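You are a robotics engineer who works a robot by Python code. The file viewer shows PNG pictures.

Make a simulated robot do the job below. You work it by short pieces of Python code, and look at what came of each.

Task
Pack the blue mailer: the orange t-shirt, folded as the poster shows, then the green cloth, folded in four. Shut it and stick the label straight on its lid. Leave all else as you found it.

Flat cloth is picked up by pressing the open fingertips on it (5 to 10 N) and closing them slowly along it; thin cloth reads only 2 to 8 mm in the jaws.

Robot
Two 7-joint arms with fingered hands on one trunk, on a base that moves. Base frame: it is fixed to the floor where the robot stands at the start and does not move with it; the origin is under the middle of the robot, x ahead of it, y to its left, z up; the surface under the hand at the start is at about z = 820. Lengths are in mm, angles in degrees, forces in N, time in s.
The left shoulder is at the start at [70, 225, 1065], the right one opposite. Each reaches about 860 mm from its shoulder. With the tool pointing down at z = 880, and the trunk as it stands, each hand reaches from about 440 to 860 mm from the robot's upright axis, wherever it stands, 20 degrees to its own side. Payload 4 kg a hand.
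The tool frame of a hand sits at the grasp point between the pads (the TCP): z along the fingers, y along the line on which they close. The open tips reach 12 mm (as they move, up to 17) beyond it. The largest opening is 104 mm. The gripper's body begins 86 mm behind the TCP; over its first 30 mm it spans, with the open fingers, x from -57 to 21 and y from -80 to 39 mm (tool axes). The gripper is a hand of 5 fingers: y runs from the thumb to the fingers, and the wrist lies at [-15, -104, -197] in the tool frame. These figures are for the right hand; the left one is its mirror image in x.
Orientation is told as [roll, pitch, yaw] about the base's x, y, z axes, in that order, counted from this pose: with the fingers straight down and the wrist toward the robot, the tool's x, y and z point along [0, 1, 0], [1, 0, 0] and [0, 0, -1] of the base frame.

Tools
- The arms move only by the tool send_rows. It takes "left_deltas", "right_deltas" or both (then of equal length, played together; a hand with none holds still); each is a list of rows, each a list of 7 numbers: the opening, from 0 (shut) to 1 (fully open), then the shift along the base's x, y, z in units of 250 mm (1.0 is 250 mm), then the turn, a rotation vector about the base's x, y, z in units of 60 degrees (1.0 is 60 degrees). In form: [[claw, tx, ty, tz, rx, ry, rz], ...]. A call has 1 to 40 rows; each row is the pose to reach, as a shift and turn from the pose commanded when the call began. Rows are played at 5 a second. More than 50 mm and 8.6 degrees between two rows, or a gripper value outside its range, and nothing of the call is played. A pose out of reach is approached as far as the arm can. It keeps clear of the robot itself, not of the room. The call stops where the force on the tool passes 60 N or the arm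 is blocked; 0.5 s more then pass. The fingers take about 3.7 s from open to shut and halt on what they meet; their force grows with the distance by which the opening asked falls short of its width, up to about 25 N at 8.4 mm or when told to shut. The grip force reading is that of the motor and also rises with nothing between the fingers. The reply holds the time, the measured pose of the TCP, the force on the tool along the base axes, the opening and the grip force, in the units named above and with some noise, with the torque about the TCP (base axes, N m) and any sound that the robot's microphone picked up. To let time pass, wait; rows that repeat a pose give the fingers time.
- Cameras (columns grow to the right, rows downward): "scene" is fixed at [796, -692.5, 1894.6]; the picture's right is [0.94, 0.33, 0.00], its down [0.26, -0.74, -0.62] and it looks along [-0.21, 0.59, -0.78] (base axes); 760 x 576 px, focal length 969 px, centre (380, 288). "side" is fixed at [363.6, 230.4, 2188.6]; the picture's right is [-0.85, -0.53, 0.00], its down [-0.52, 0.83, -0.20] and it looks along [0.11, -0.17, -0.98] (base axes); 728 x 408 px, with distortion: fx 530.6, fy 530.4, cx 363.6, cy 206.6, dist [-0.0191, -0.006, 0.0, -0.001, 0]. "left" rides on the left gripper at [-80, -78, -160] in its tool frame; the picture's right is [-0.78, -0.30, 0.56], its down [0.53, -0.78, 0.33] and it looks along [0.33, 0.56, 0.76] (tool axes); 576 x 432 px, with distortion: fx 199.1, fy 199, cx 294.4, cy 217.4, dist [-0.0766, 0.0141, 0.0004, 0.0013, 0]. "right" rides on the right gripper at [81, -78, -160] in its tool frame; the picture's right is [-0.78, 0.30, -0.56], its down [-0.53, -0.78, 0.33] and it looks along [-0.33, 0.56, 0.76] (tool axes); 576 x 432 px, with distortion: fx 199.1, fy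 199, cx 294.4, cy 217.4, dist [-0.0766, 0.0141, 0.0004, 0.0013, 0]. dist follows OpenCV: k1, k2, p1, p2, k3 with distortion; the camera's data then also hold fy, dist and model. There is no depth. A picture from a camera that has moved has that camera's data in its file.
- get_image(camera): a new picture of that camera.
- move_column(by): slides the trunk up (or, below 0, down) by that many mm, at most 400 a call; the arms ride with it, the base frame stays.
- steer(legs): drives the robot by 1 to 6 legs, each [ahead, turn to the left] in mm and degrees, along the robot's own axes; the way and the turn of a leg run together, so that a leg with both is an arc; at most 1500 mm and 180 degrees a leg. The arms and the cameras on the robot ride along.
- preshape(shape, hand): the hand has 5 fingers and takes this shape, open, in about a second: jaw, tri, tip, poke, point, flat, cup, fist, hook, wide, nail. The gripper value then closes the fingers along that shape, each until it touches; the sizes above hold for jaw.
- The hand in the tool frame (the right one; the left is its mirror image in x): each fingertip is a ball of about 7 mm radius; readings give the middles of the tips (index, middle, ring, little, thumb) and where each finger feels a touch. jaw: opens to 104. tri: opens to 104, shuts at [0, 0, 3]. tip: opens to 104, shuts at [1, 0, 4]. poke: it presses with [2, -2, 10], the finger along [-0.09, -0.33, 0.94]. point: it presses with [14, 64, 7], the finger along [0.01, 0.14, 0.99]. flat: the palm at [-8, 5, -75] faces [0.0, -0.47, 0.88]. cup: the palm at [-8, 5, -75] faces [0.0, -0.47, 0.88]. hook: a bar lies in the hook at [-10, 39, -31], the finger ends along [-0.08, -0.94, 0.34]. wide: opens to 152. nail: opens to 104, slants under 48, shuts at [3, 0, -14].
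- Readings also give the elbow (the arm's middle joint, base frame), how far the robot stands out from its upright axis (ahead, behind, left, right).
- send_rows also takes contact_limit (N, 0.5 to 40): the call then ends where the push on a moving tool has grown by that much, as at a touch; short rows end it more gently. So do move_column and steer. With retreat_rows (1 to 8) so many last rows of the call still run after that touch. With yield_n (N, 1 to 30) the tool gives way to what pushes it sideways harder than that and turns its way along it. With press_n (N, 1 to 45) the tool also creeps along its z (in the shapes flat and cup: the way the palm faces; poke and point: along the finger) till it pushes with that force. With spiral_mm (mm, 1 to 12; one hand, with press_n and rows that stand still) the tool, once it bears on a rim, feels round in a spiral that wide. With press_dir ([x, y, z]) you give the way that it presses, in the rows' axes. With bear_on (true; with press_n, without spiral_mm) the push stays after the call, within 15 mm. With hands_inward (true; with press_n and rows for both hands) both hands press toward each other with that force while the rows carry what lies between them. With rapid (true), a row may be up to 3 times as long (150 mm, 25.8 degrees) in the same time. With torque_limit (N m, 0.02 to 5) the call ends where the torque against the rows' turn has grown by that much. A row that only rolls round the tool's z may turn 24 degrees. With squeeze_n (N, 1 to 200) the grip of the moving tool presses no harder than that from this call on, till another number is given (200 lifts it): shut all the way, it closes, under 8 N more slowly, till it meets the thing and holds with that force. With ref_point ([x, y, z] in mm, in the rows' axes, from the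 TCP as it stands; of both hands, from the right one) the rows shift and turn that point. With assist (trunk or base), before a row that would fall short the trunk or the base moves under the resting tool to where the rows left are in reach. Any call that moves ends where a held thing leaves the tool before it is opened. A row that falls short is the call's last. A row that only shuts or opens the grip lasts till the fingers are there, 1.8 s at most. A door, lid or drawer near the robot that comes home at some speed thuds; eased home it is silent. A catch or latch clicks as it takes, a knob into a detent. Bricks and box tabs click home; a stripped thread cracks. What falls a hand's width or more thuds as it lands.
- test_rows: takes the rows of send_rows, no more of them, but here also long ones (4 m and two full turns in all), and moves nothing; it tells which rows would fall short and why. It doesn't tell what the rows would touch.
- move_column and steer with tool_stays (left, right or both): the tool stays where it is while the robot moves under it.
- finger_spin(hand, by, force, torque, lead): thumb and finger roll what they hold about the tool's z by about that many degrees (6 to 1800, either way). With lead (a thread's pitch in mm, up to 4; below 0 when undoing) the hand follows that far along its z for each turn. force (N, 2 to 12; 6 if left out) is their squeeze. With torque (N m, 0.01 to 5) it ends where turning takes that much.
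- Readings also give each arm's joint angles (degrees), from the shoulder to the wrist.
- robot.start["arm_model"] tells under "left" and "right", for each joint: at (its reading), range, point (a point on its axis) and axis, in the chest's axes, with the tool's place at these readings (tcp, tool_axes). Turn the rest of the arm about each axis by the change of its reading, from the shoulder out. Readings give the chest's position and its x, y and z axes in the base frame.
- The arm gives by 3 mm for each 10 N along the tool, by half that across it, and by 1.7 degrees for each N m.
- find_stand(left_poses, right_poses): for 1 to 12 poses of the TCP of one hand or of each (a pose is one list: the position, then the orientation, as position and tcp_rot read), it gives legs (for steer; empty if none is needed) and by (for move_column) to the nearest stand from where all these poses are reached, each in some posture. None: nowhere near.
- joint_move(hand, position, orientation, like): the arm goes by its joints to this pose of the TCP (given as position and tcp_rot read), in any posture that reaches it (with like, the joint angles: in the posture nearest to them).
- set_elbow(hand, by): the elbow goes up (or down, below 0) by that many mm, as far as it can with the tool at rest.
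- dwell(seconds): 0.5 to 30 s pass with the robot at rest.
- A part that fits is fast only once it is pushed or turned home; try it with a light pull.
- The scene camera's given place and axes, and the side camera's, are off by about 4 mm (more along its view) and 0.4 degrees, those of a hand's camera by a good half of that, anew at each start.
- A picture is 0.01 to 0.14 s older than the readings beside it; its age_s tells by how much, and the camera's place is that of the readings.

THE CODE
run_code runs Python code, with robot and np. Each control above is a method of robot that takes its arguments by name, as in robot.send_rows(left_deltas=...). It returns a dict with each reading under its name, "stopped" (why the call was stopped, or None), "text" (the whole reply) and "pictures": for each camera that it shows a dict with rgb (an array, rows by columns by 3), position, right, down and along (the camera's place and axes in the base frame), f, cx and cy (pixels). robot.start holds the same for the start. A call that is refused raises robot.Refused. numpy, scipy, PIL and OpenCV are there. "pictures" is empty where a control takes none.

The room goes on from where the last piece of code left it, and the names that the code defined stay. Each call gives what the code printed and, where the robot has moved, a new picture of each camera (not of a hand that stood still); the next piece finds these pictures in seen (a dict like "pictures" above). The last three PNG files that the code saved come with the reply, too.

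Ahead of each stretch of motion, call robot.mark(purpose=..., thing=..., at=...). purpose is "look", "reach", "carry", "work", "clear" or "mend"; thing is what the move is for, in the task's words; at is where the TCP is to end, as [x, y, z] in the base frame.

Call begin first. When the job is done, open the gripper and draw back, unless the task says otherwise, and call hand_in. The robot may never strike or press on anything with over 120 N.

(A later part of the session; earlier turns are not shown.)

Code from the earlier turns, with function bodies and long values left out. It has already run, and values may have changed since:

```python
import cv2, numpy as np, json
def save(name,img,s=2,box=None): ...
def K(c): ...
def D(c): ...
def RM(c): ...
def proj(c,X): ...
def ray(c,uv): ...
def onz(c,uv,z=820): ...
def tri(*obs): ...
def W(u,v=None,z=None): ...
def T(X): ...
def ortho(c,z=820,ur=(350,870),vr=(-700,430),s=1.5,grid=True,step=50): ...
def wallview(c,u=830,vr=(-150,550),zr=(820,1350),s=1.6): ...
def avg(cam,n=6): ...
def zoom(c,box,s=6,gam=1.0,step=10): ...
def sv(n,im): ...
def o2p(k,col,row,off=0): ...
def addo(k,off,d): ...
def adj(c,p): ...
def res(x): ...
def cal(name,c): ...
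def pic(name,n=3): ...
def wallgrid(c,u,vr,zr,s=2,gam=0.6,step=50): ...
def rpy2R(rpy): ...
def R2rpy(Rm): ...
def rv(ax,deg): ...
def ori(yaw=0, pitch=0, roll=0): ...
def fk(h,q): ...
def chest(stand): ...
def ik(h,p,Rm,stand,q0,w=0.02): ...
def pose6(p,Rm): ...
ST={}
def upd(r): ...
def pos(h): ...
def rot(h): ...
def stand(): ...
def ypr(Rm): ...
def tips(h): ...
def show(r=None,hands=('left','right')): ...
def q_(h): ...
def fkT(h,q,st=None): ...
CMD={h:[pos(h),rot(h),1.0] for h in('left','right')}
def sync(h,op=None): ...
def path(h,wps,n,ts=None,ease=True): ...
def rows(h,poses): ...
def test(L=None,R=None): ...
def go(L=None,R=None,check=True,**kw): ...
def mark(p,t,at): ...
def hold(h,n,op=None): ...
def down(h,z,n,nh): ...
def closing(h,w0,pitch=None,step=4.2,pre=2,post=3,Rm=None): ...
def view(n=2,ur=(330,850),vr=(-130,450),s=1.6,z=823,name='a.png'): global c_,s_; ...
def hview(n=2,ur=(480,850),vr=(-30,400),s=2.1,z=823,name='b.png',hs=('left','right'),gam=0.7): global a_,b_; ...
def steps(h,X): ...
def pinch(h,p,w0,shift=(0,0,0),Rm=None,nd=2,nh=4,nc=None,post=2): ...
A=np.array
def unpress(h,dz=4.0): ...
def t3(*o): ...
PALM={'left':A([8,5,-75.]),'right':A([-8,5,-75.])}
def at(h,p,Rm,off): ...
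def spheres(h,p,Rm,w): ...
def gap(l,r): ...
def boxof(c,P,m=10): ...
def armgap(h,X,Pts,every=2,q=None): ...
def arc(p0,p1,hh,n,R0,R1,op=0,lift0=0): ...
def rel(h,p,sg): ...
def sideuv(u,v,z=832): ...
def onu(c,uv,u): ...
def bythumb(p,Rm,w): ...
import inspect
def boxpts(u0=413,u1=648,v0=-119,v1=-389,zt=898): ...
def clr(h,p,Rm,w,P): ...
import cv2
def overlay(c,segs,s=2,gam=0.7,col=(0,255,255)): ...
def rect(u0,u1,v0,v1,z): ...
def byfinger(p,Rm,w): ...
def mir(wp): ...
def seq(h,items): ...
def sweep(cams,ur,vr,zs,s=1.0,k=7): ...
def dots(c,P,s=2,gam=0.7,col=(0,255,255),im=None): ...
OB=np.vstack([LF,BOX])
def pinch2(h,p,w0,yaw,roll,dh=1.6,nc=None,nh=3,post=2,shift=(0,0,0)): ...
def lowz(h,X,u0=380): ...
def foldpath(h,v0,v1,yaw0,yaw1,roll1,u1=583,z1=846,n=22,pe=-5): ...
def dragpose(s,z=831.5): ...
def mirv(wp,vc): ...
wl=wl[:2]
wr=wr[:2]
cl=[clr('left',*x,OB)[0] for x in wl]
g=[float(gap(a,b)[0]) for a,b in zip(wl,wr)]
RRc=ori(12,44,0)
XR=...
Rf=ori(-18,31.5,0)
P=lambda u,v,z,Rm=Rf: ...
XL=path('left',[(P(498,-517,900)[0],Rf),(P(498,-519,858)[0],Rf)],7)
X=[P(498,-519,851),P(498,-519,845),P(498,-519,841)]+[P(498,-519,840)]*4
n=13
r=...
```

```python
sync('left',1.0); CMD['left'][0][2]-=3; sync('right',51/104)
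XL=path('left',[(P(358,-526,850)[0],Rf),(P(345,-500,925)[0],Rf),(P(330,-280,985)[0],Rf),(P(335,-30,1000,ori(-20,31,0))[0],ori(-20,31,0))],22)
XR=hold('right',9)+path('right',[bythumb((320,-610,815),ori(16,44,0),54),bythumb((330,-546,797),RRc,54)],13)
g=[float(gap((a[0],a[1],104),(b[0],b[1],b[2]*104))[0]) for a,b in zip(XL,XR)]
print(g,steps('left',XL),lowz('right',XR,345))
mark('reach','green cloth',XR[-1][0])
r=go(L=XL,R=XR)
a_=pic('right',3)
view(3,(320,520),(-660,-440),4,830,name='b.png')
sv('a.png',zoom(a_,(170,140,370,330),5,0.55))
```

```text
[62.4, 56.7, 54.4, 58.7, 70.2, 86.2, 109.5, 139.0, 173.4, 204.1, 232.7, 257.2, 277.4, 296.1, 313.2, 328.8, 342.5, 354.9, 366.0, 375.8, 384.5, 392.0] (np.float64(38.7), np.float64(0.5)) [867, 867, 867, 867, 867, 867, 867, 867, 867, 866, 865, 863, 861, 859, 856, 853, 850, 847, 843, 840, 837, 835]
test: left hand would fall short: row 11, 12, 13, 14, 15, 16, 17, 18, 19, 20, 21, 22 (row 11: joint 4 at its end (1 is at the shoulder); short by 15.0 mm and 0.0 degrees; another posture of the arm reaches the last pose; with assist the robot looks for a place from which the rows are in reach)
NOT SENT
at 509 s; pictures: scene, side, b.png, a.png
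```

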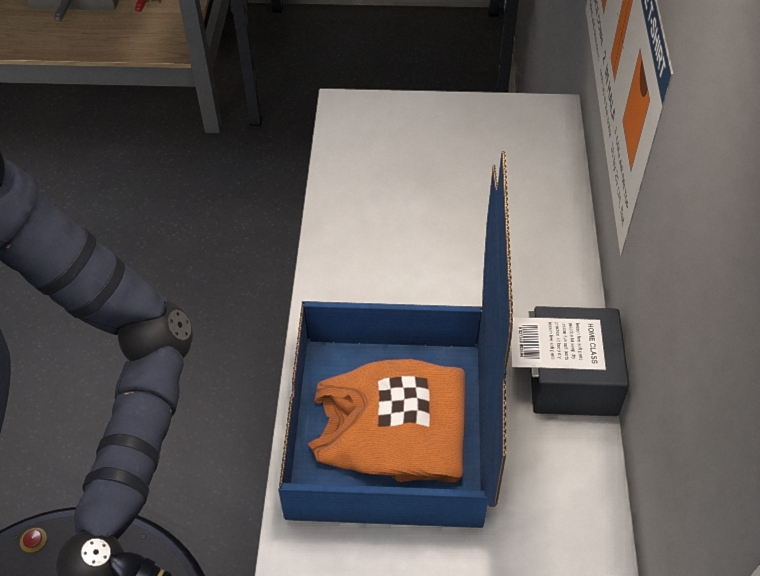

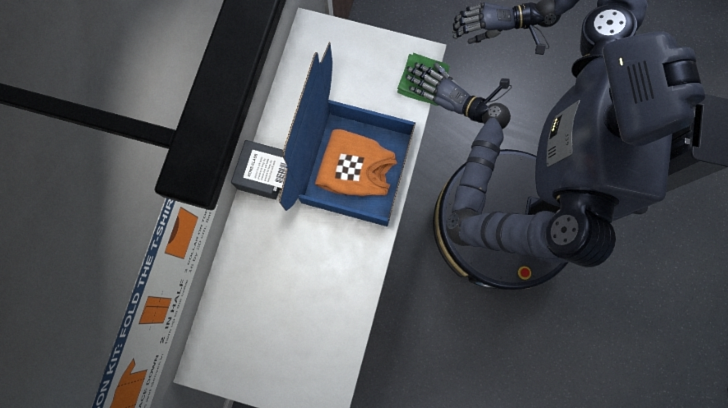

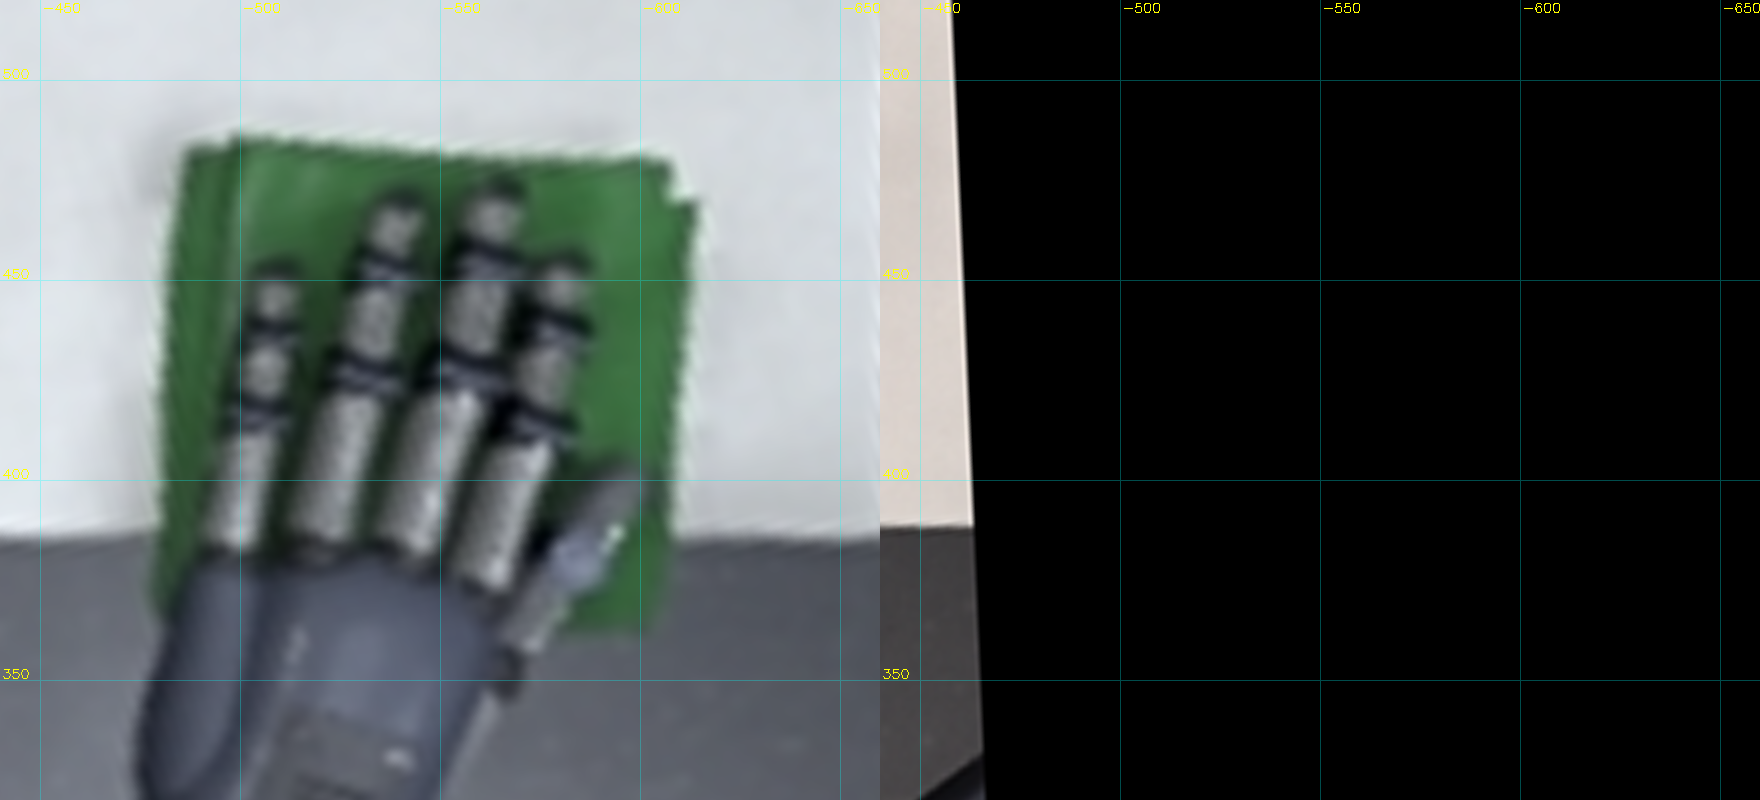

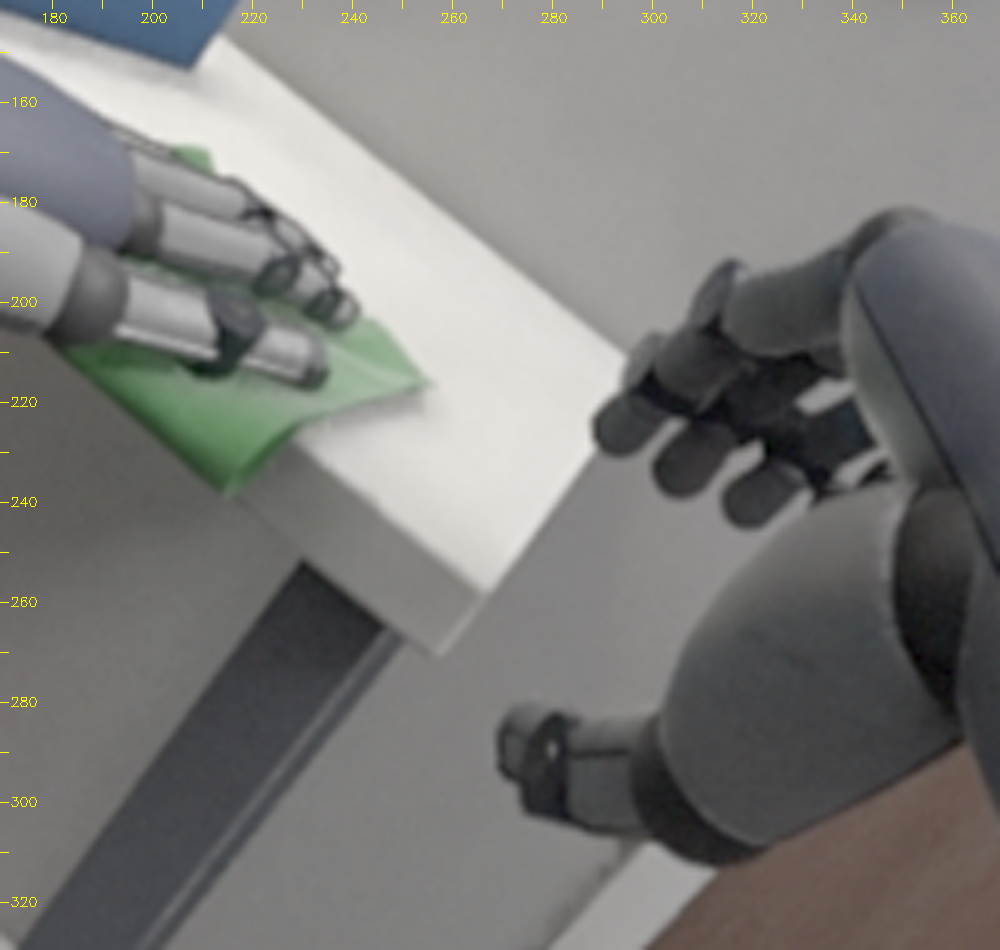

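```python
RHL=lambda yaw: ori(yaw,0,-90)
RHR=lambda yaw: ori(yaw,0,90)
print(T(RHL(45)[:,2]),T(RHL(45)[:,1]))
XL=path('left',[(P(358,-526,850)[0],Rf),(P(372,-505,935)[0],Rf),((450,-330,945),ori(-14,26,-15)),((490,-120,1020),ori(-2,12,-55)),((500,-20,1050),ori(10,0,-85))],24)
XR=hold('right',9)+path('right',[bythumb((320,-610,815),ori(16,44,0),54),bythumb((335,-546,792),RRc,56)],15)
def flatpts(p,Rm):
    S=A([(-12,94,-22,8),(11,102,-16,8),(33,92,-20,8),(54,71,-31,8),(-46,52,-46,8),(45,20,-80,14),(8,5,-85,14),(15,-104,-197,48),(-80,-78,-160,28)],float)
    return A(p)+T(S[:,:3]@Rm.T),S[:,3]
print([int((np.linalg.norm(flatpts(x[0],x[1])[0][:,None]-OB[None],axis=2).min(1)-flatpts(x[0],x[1])[1]).min()) for x in XL],steps('left',XL),[a for a,b in armgap('left',XL,OB[::2])])
mark('reach','green cloth',XR[-1][0])
r=go(L=XL,R=XR)
if r:
    r=robot.preshape(shape='jaw',hand='left'); show(r,['left']); sync('left',1.0)
    a_=pic('right',3)
    view(3,(320,520),(-660,-440),4,830,name='b.png')
    sv('a.png',zoom(a_,(170,140,370,330),5,0.55))
```

```text
[ 0.7 -0.7 -0. ] [0.7 0.7 0. ]
[97, 95, 90, 86, 85, 79, 71, 62, 66, 80, 98, 94, 83, 73, 64, 56, 50, 47, 45, 48, 57, 66, 75, 82] (np.float64(42.9), np.float64(6.8)) [141, 129, 111, 104, 120, 150, 162, 180, 217, 244, 262, 272, 275]
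test: every row is in reach
t 514.0 stopped: None
  > left joints allow a turn about the tool's z of: [110.0, -130.0]
  > right joints allow a turn about the tool's z of: [140.0, -90.0]
stand [ -20.8 -374.5    2.9 1147.5]
left [ 500.   -17.9 1047.8] ypr [  9.5   0.5 -84.4] F [ 0.  -1.   0.3] w 96.0 g 0.1 elbow [  54.  171. 1056.] q [  8.  74. -10.  96. 157. -38.   2.]
right [ 358.8 -541.   817.5] ypr [11.6 44.2  0.4] F [-1.6 -2.  -3.8] w 54.1 g 0.1 elbow [ 184. -876. 1025.] q [  45.   63. -118.  136.  -63.  -83.  112.]
t 514.9 stopped: None
stand [ -20.9 -374.2    2.9 1147.5]
left [ 500.   -18.  1047.8] ypr [  9.5   0.5 -84.4] F [-0.1 -1.1  0.3] w 98.3 g 0.1 elbow [  54.  171. 1056.] q [  8.  74. -10.  96. 157. -38.   2.]
at 515 s; pictures: scene, right, left, side, b.png, a.png
```

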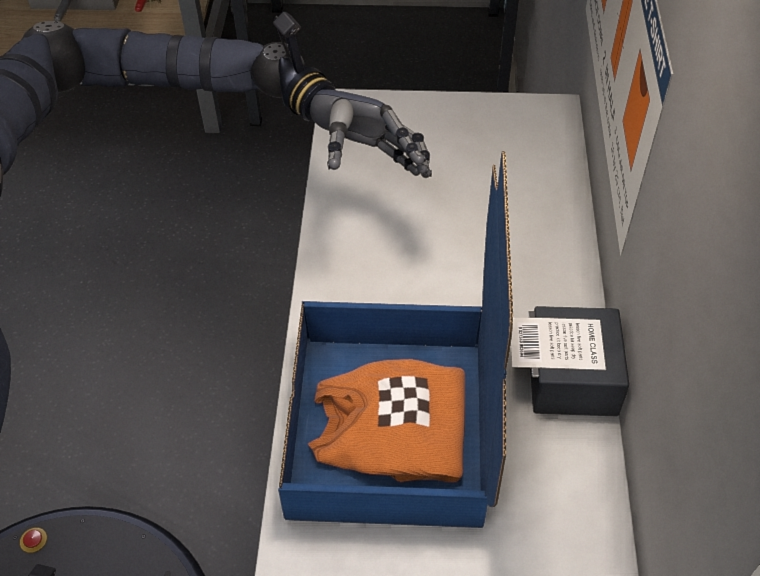

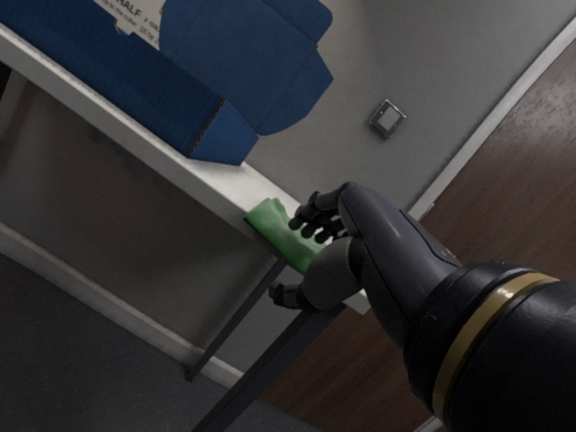

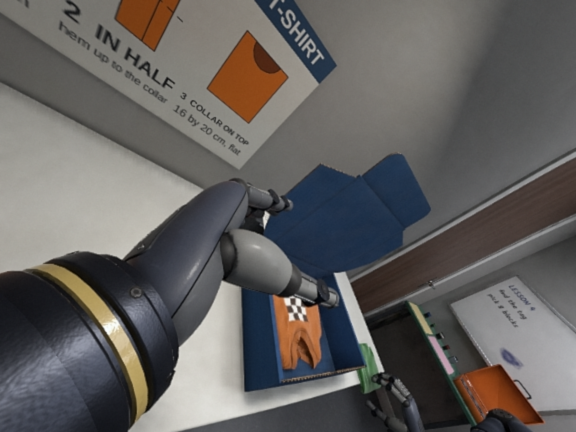

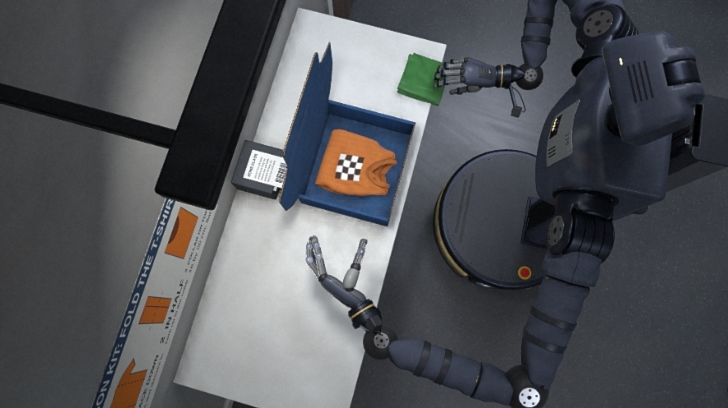

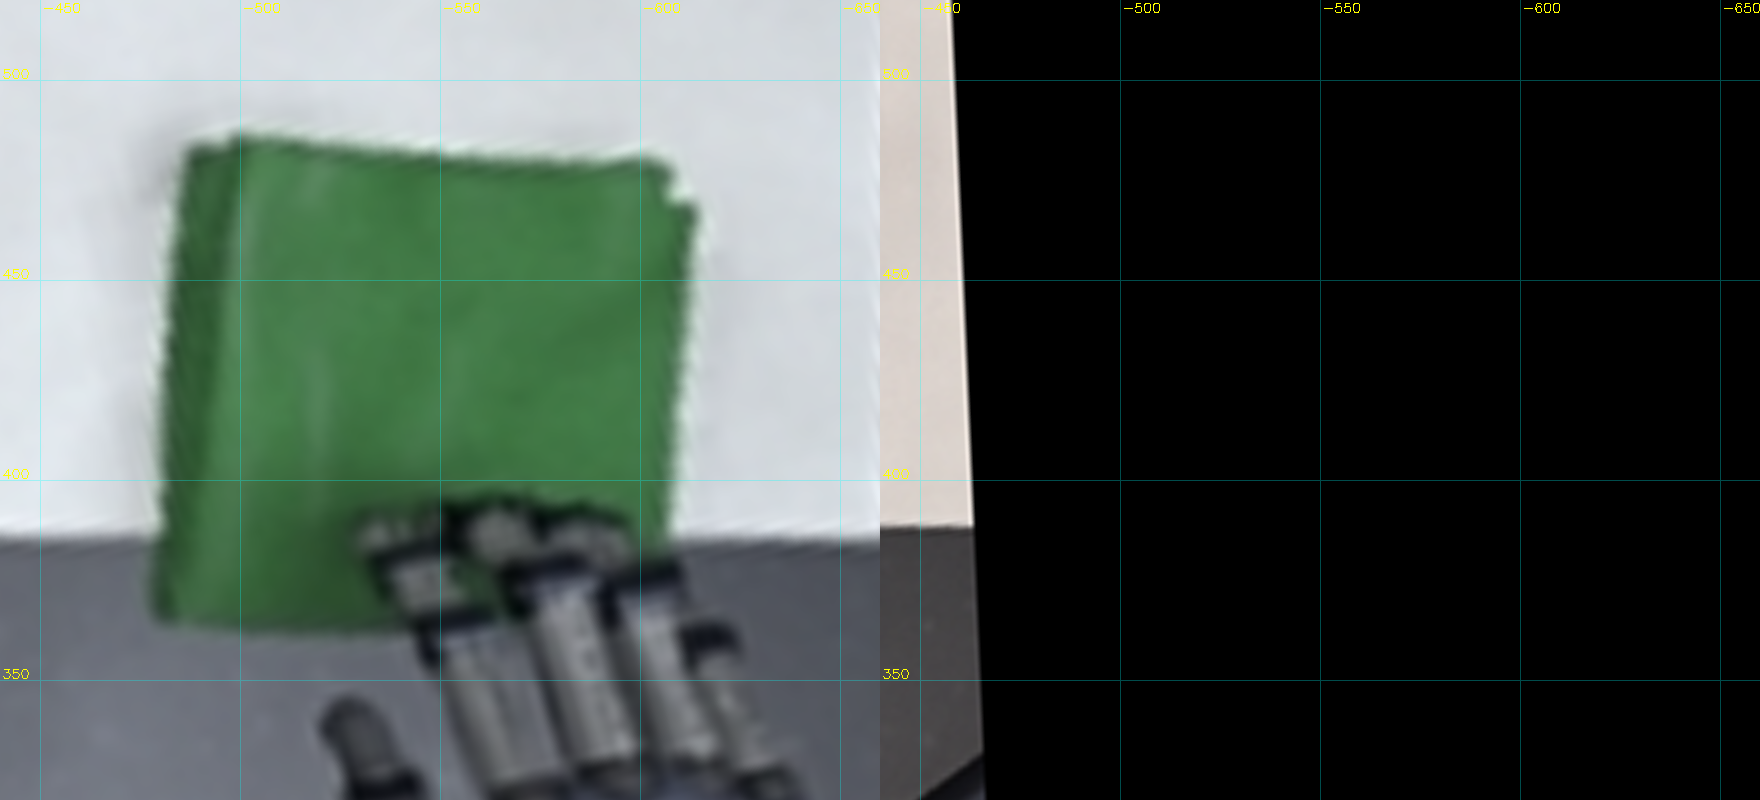

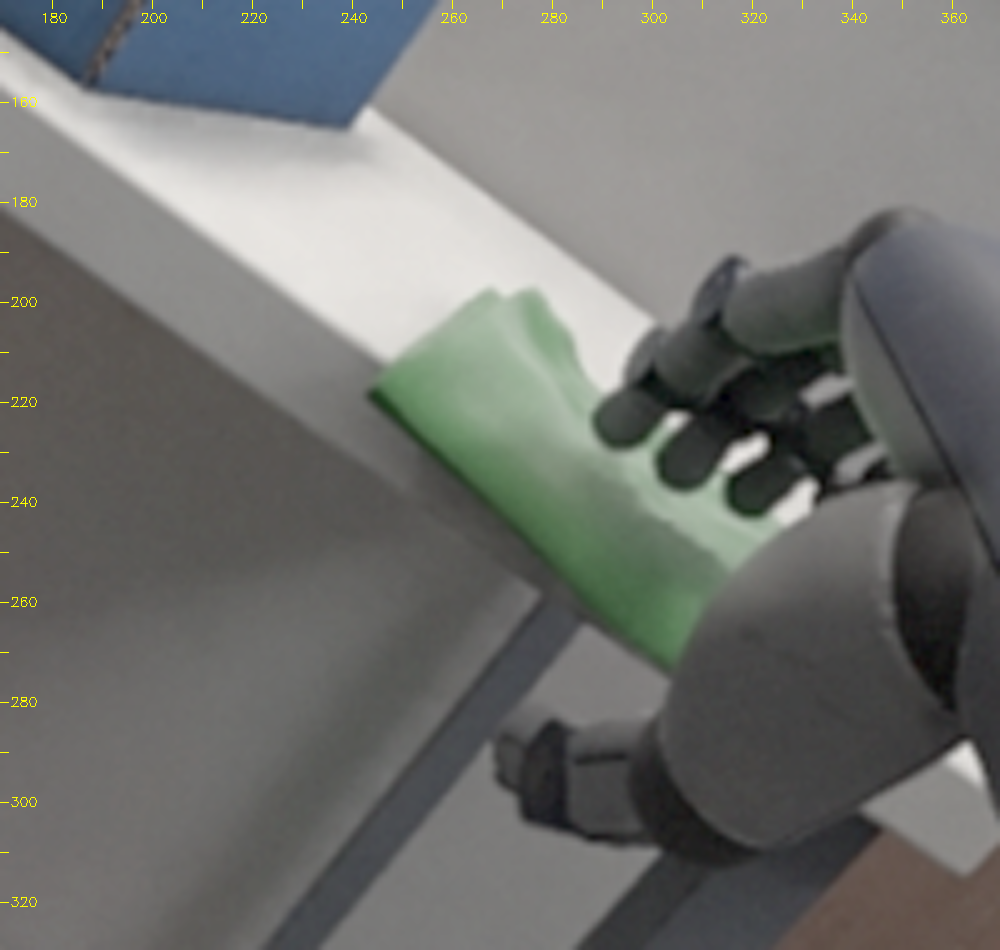

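```python
sync('right',55/104)
XR=path('right',[bythumb((360,-540,794),RRc,55),bythumb((376,-539,798),RRc,54)],5)
TR=[(377,807,51),(377,817,47),(377,827,42),(378,835,37),(383,837,32),(388,837,27),(391,837,22),(392,837,16),(392,837,11),(392,837,6),(392,837,0),(392,837,0),(392,837,0),(392,837,0)]
XR+=seq('right',[bythumb((u,-539,z),RRc,w) for u,z,w in TR])
mark('reach','green cloth',XR[-1][0])
r=go(R=XR)
a_=pic('right',3)
view(3,(320,520),(-660,-440),4,830,name='b.png')
sv('a.png',zoom(a_,(200,170,370,330),5,0.55))
```

```text
test: every row is in reach
t 519.2 stopped: None
  > left_mean force: [0.02, -1.14, 0.21]
  > right_mean force: [-1.12, 0.85, -0.83]
  > right joints allow a turn about the tool's z of: [130.0, -80.0]
stand [ -20.9 -374.2    2.9 1147.4]
right [ 395.2 -538.3  843.3] ypr [12.1 44.1 -0.3] F [-0.8  1.2 -0.9] w 0.0 g 24.9 elbow [ 193. -880. 1041.] q [  51.   64. -114.  138.  -55.  -78.  110.]
at 522 s; pictures: scene, right, side, b.png, a.png
```

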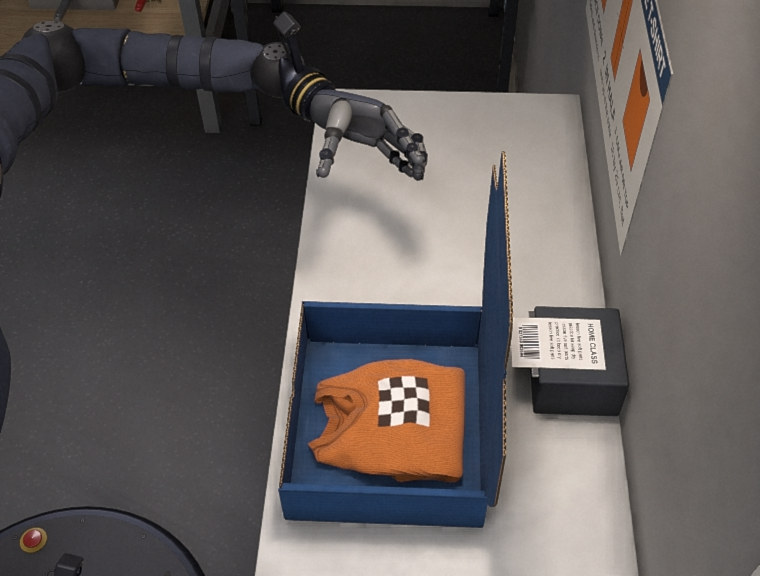

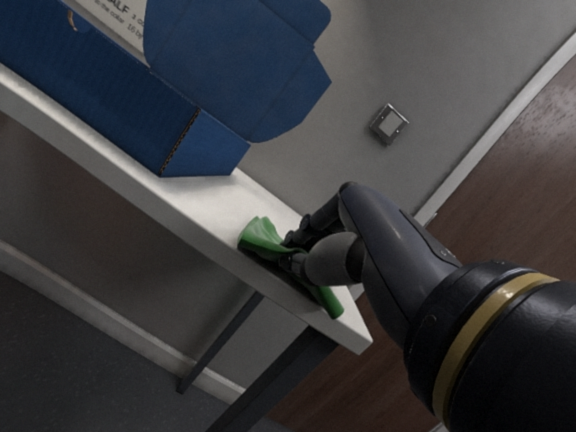

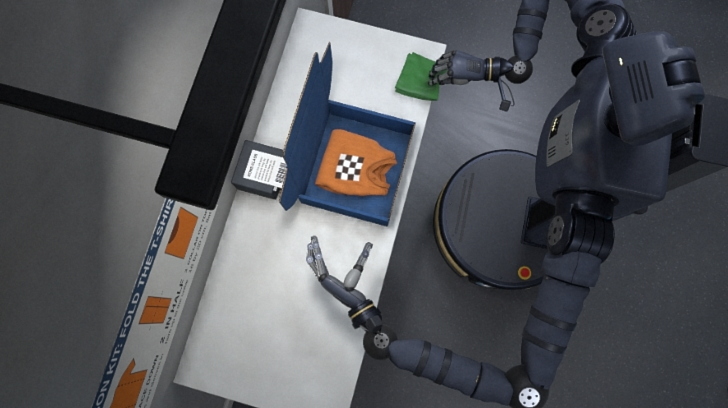

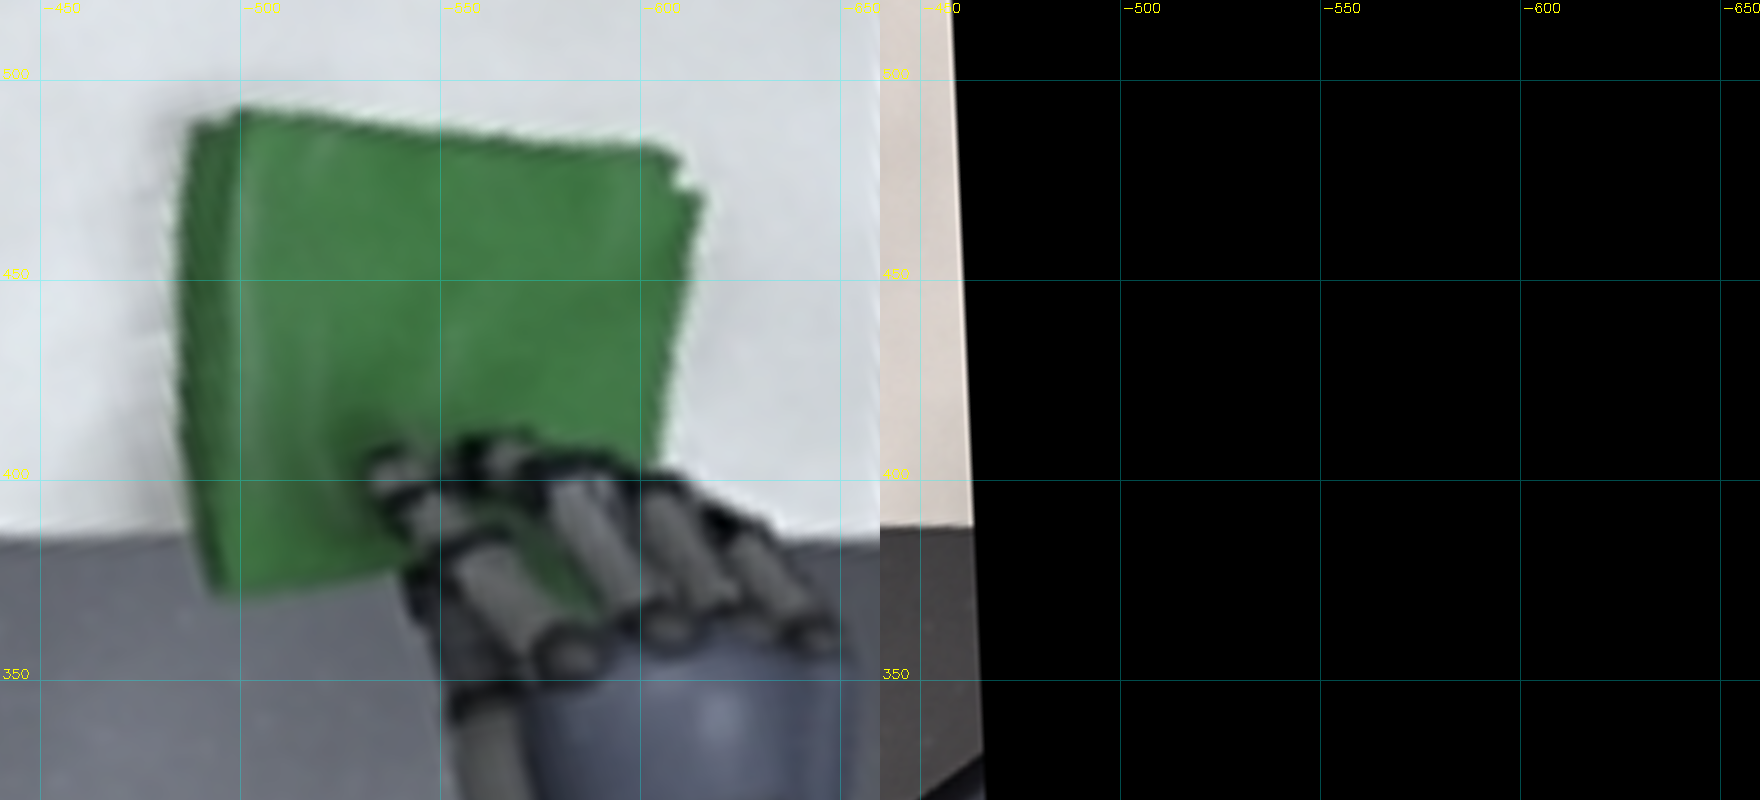

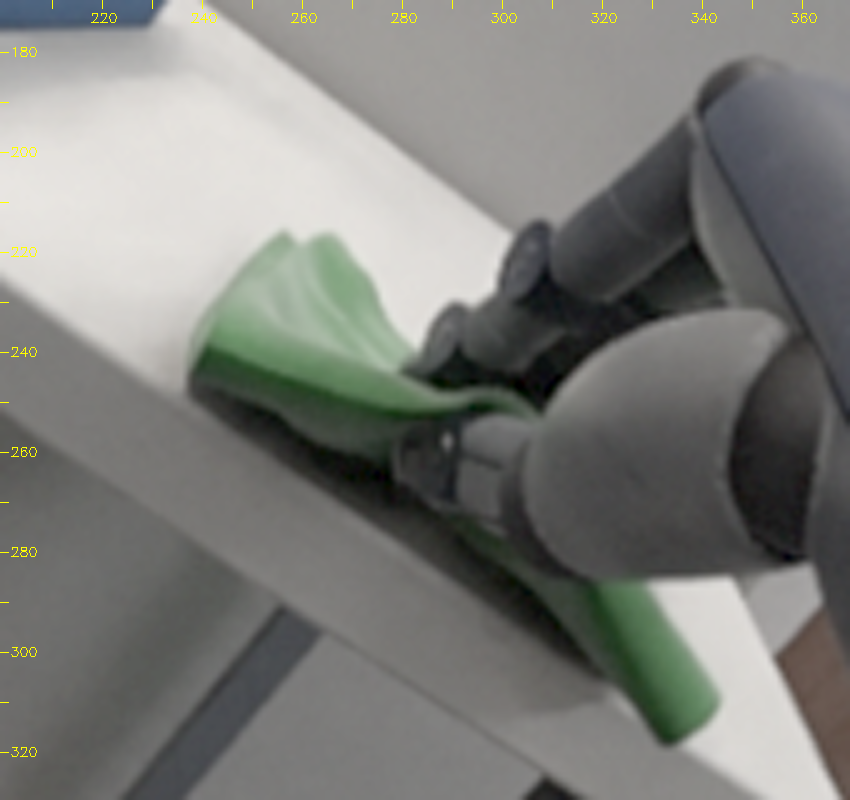

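```python
XR=path('right',[((410,-538,885),ori(12,42,0),0),((455,-535,950),ori(13,40,0),0),((495,-480,1015),ori(14,38,0),0),((535,-330,1020),ori(15,38,0),0),((556,-252,1000),ori(15,38,0),0),((560,-250,978),ori(15,38,0),0)],22)
print(steps('right',XR),armgap('right',XR,OB[::2]),gap((pos('left'),rot('left'),104),(XR[-1][0],XR[-1][1],0)))
mark('carry','green cloth',XR[-1][0])
r=go(R=XR)
a_=pic('right',3);b_=pic('left',3);c_=pic('scene',2);s_=pic('side',2)
sv('a.png',np.hstack([zoom(c_,(290,300,500,520),4,0.7),cv2.resize(zoom(b_,(250,230,400,390),5,0.6),(825,880))]))
```

```text
(np.float64(30.7), np.float64(0.8)) [(258, 134), (253, 134), (245, 135), (244, 142), (246, 143), (227, 126), (201, 108), (184, 99), (175, 87), (160, 76), (144, 69), (132, 67)] (np.float64(155.7), 24, 28)
test: right hand would fall short: row 4, 5, 6, 7, 8, 9, 10, 11 (row 4: joint 4 at its end (1 is at the shoulder); short by 17.0 mm and 1.0 degrees; another posture of the arm reaches the last pose; with assist the robot looks for a place from which the rows are in reach)
NOT SENT
at 522 s; pictures: scene, side, a.png
```

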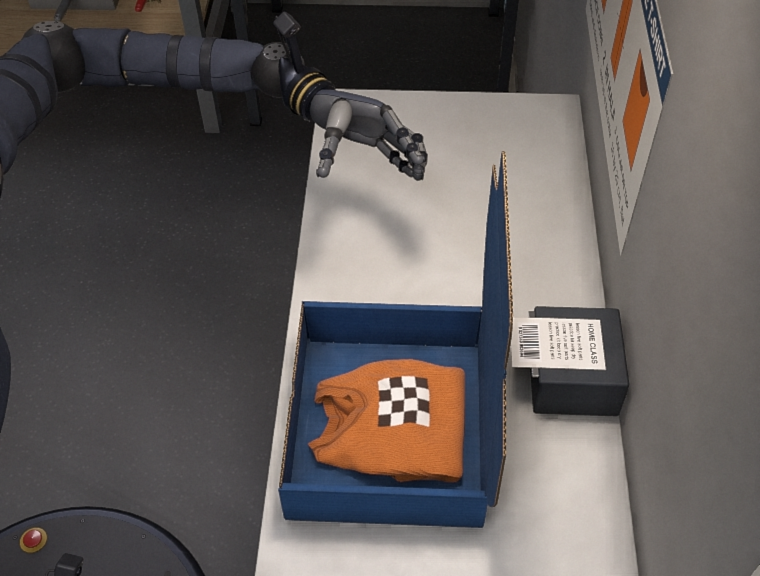

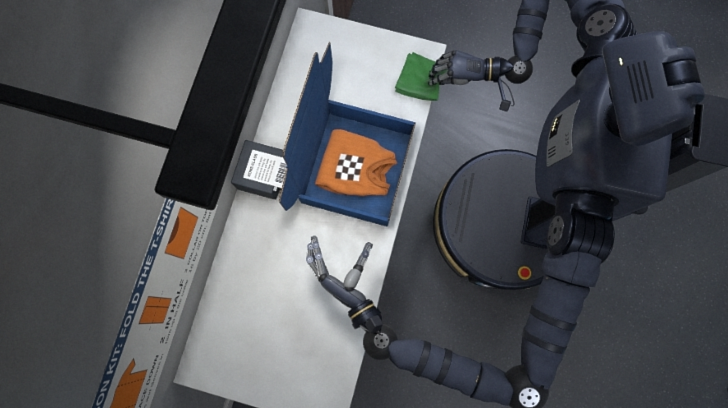

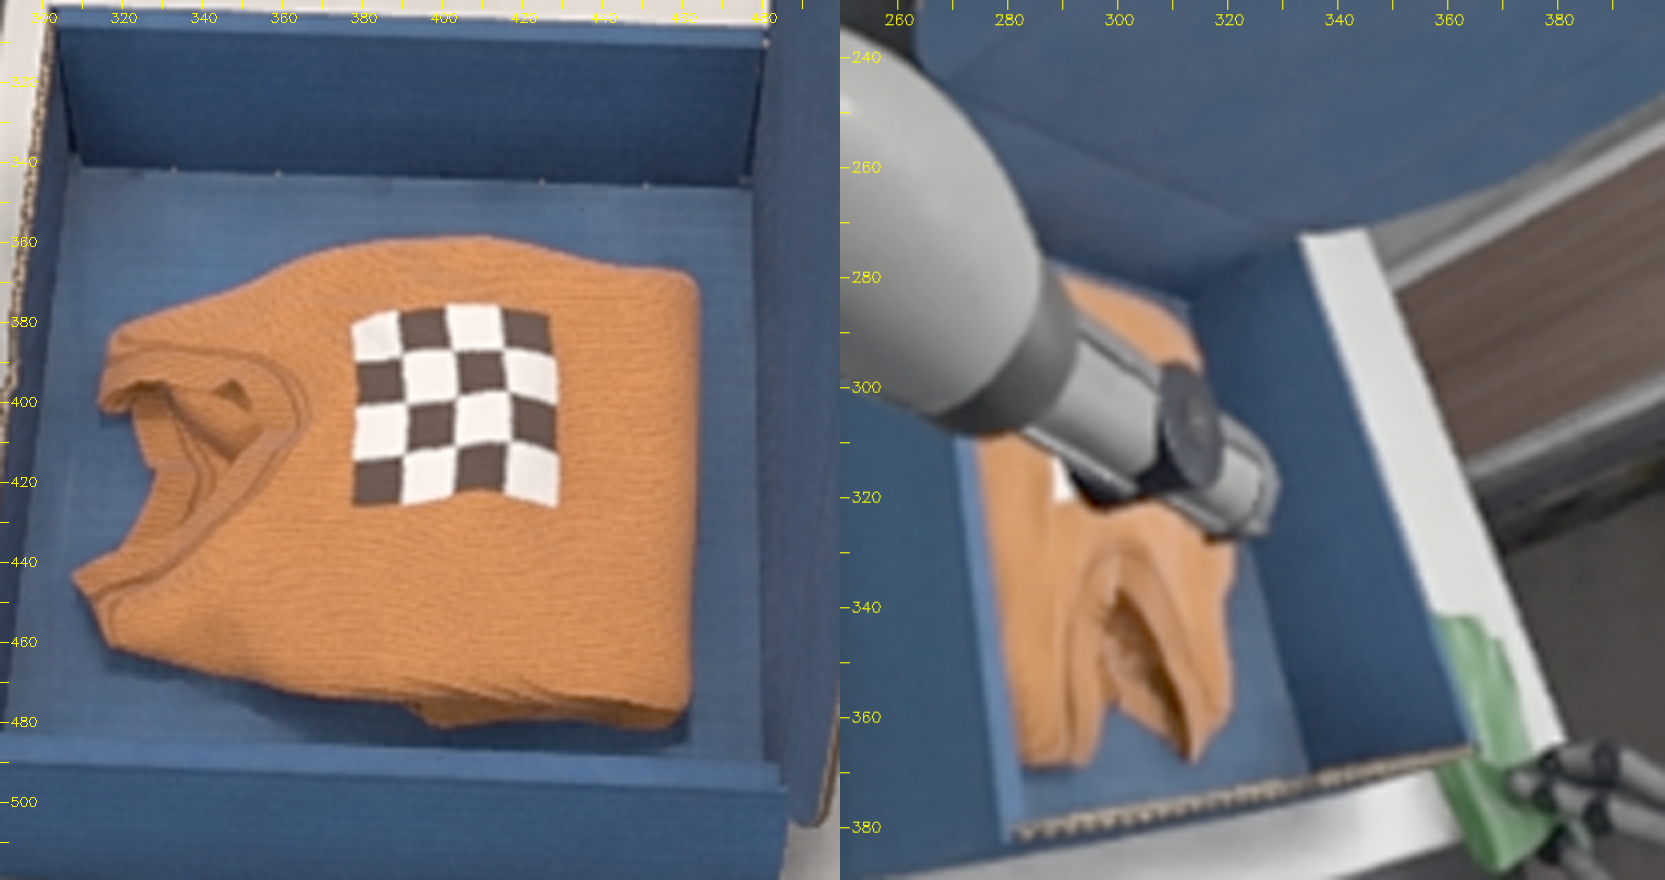

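```python
XR=path('right',[((422,-538,878),ori(12,39,0),0),((485,-535,935),ori(13,35,0),0),((530,-490,1010),ori(14,35,0),0),((548,-340,1020),ori(15,37,0),0),((558,-252,1000),ori(15,38,0),0),((560,-250,978),ori(15,38,0),0)],22)
print(steps('right',XR),armgap('right',XR,OB[::2]))
mark('carry','green cloth',XR[-1][0])
r=go(R=XR)
if r:
    a_=pic('right',3);b_=pic('left',3);c_=pic('scene',2);s_=pic('side',2)
    sv('a.png',np.hstack([zoom(c_,(290,300,500,520),4,0.7),cv2.resize(zoom(a_,(200,200,350,360),5,0.6),(825,880))]))
```

```text
(np.float64(32.2), np.float64(2.0)) [(254, 134), (243, 133), (232, 133), (230, 136), (236, 130), (227, 103), (202, 87), (184, 82), (175, 76), (163, 72), (146, 68), (132, 67)]
test: every row is in reach
t 526.7 stopped: None
  > right joints allow a turn about the tool's z of: [60.0, -160.0]
stand [ -20.7 -374.1    2.9 1146.2]
right [ 560.7 -249.8  977.6] ypr [15.  38.  -0.3] F [-4.1  1.1 -2.9] w 0.0 g 24.5 elbow [ 387. -625. 1104.] q [ 83.  11. -97. 105.   6. -81.  94.]
at 533 s; pictures: scene, right, side, a.png
```

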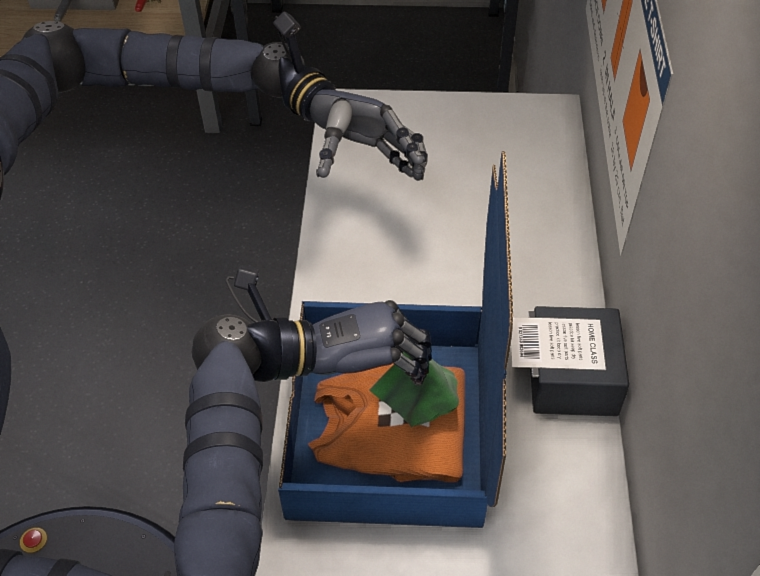

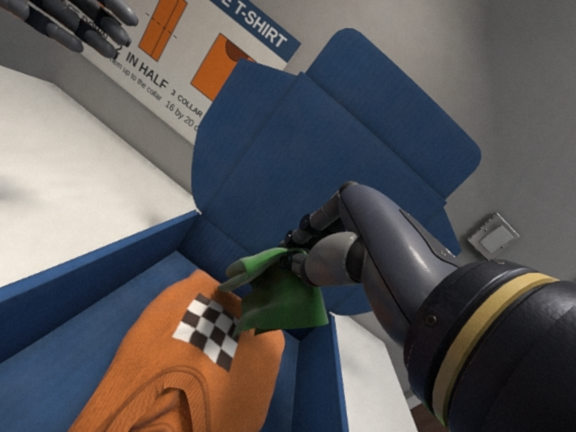

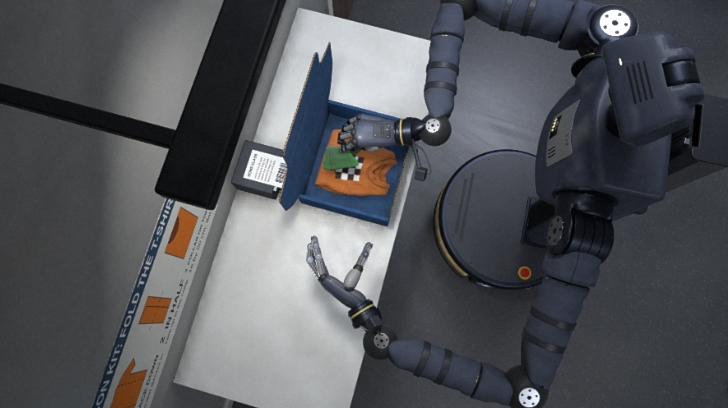

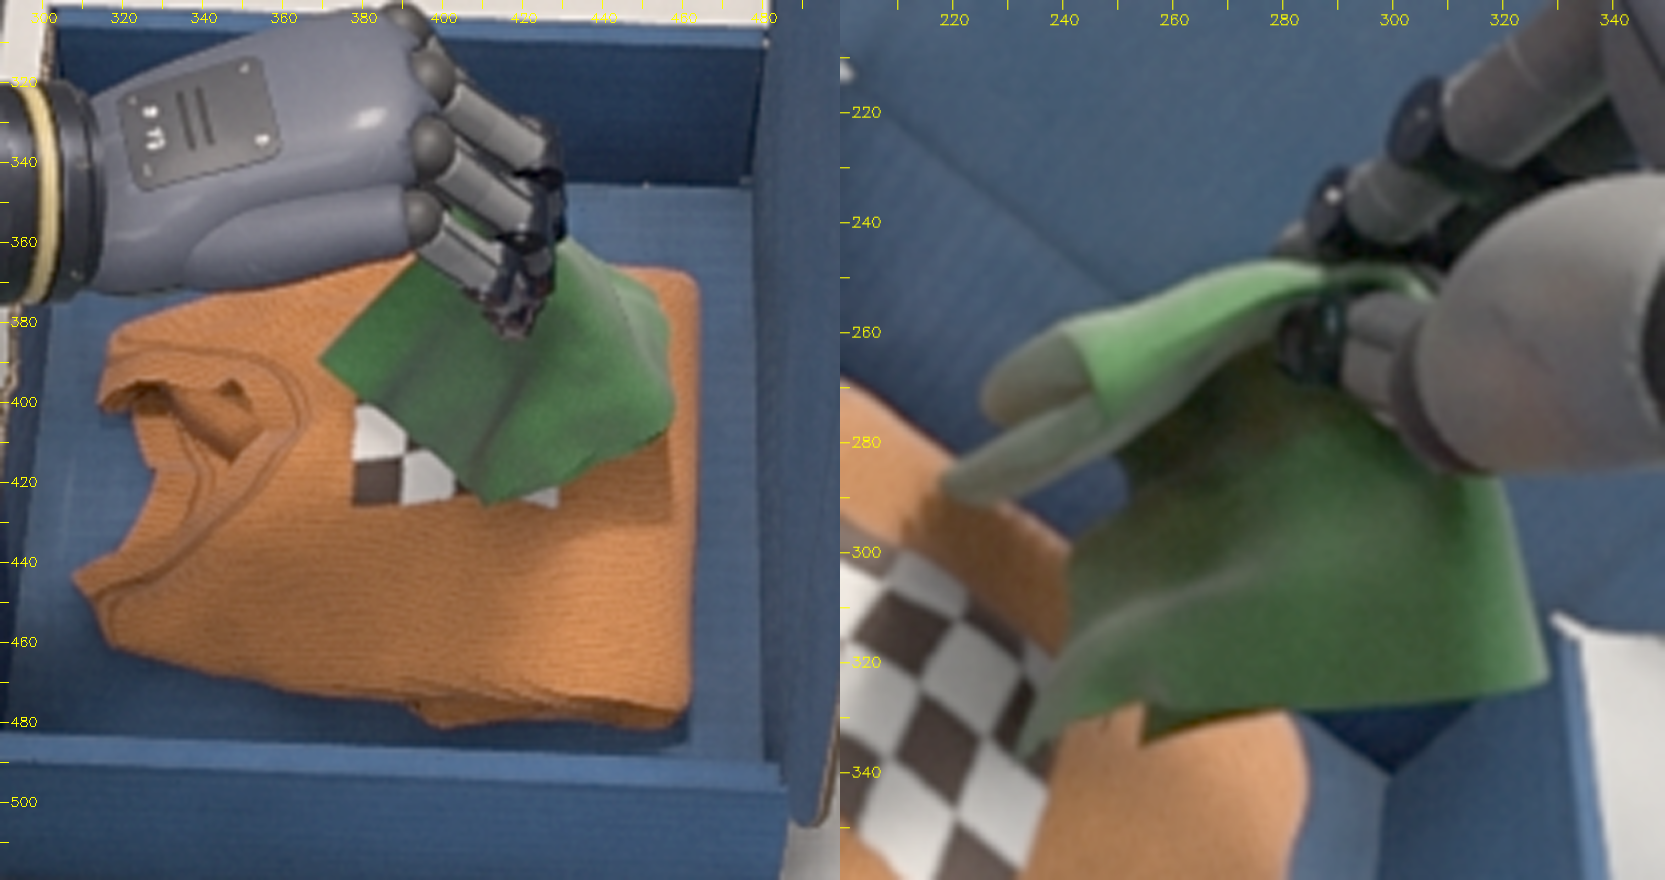

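```python
t3((a_,(233,338)),(c_,(411,425)))
t3((a_,(255,334)),(c_,(411,425)))
t3((a_,(328,323)),(c_,(370,389)))
sv('a.png',np.hstack([zoom(b_,(255,235,375,365),7,0.6),cv2.resize(zoom(s_,(310,115,400,200),10,0.7),(963,910))]))
```

```text
[ 561.5 -267.5  844.7] [0.6, 0.6]
[ 561.4 -282.7  870. ] [0.3, 0.3]
[ 513.8 -299.1  971.9] [0.4, 0.4]
at 533 s; pictures: a.png
```

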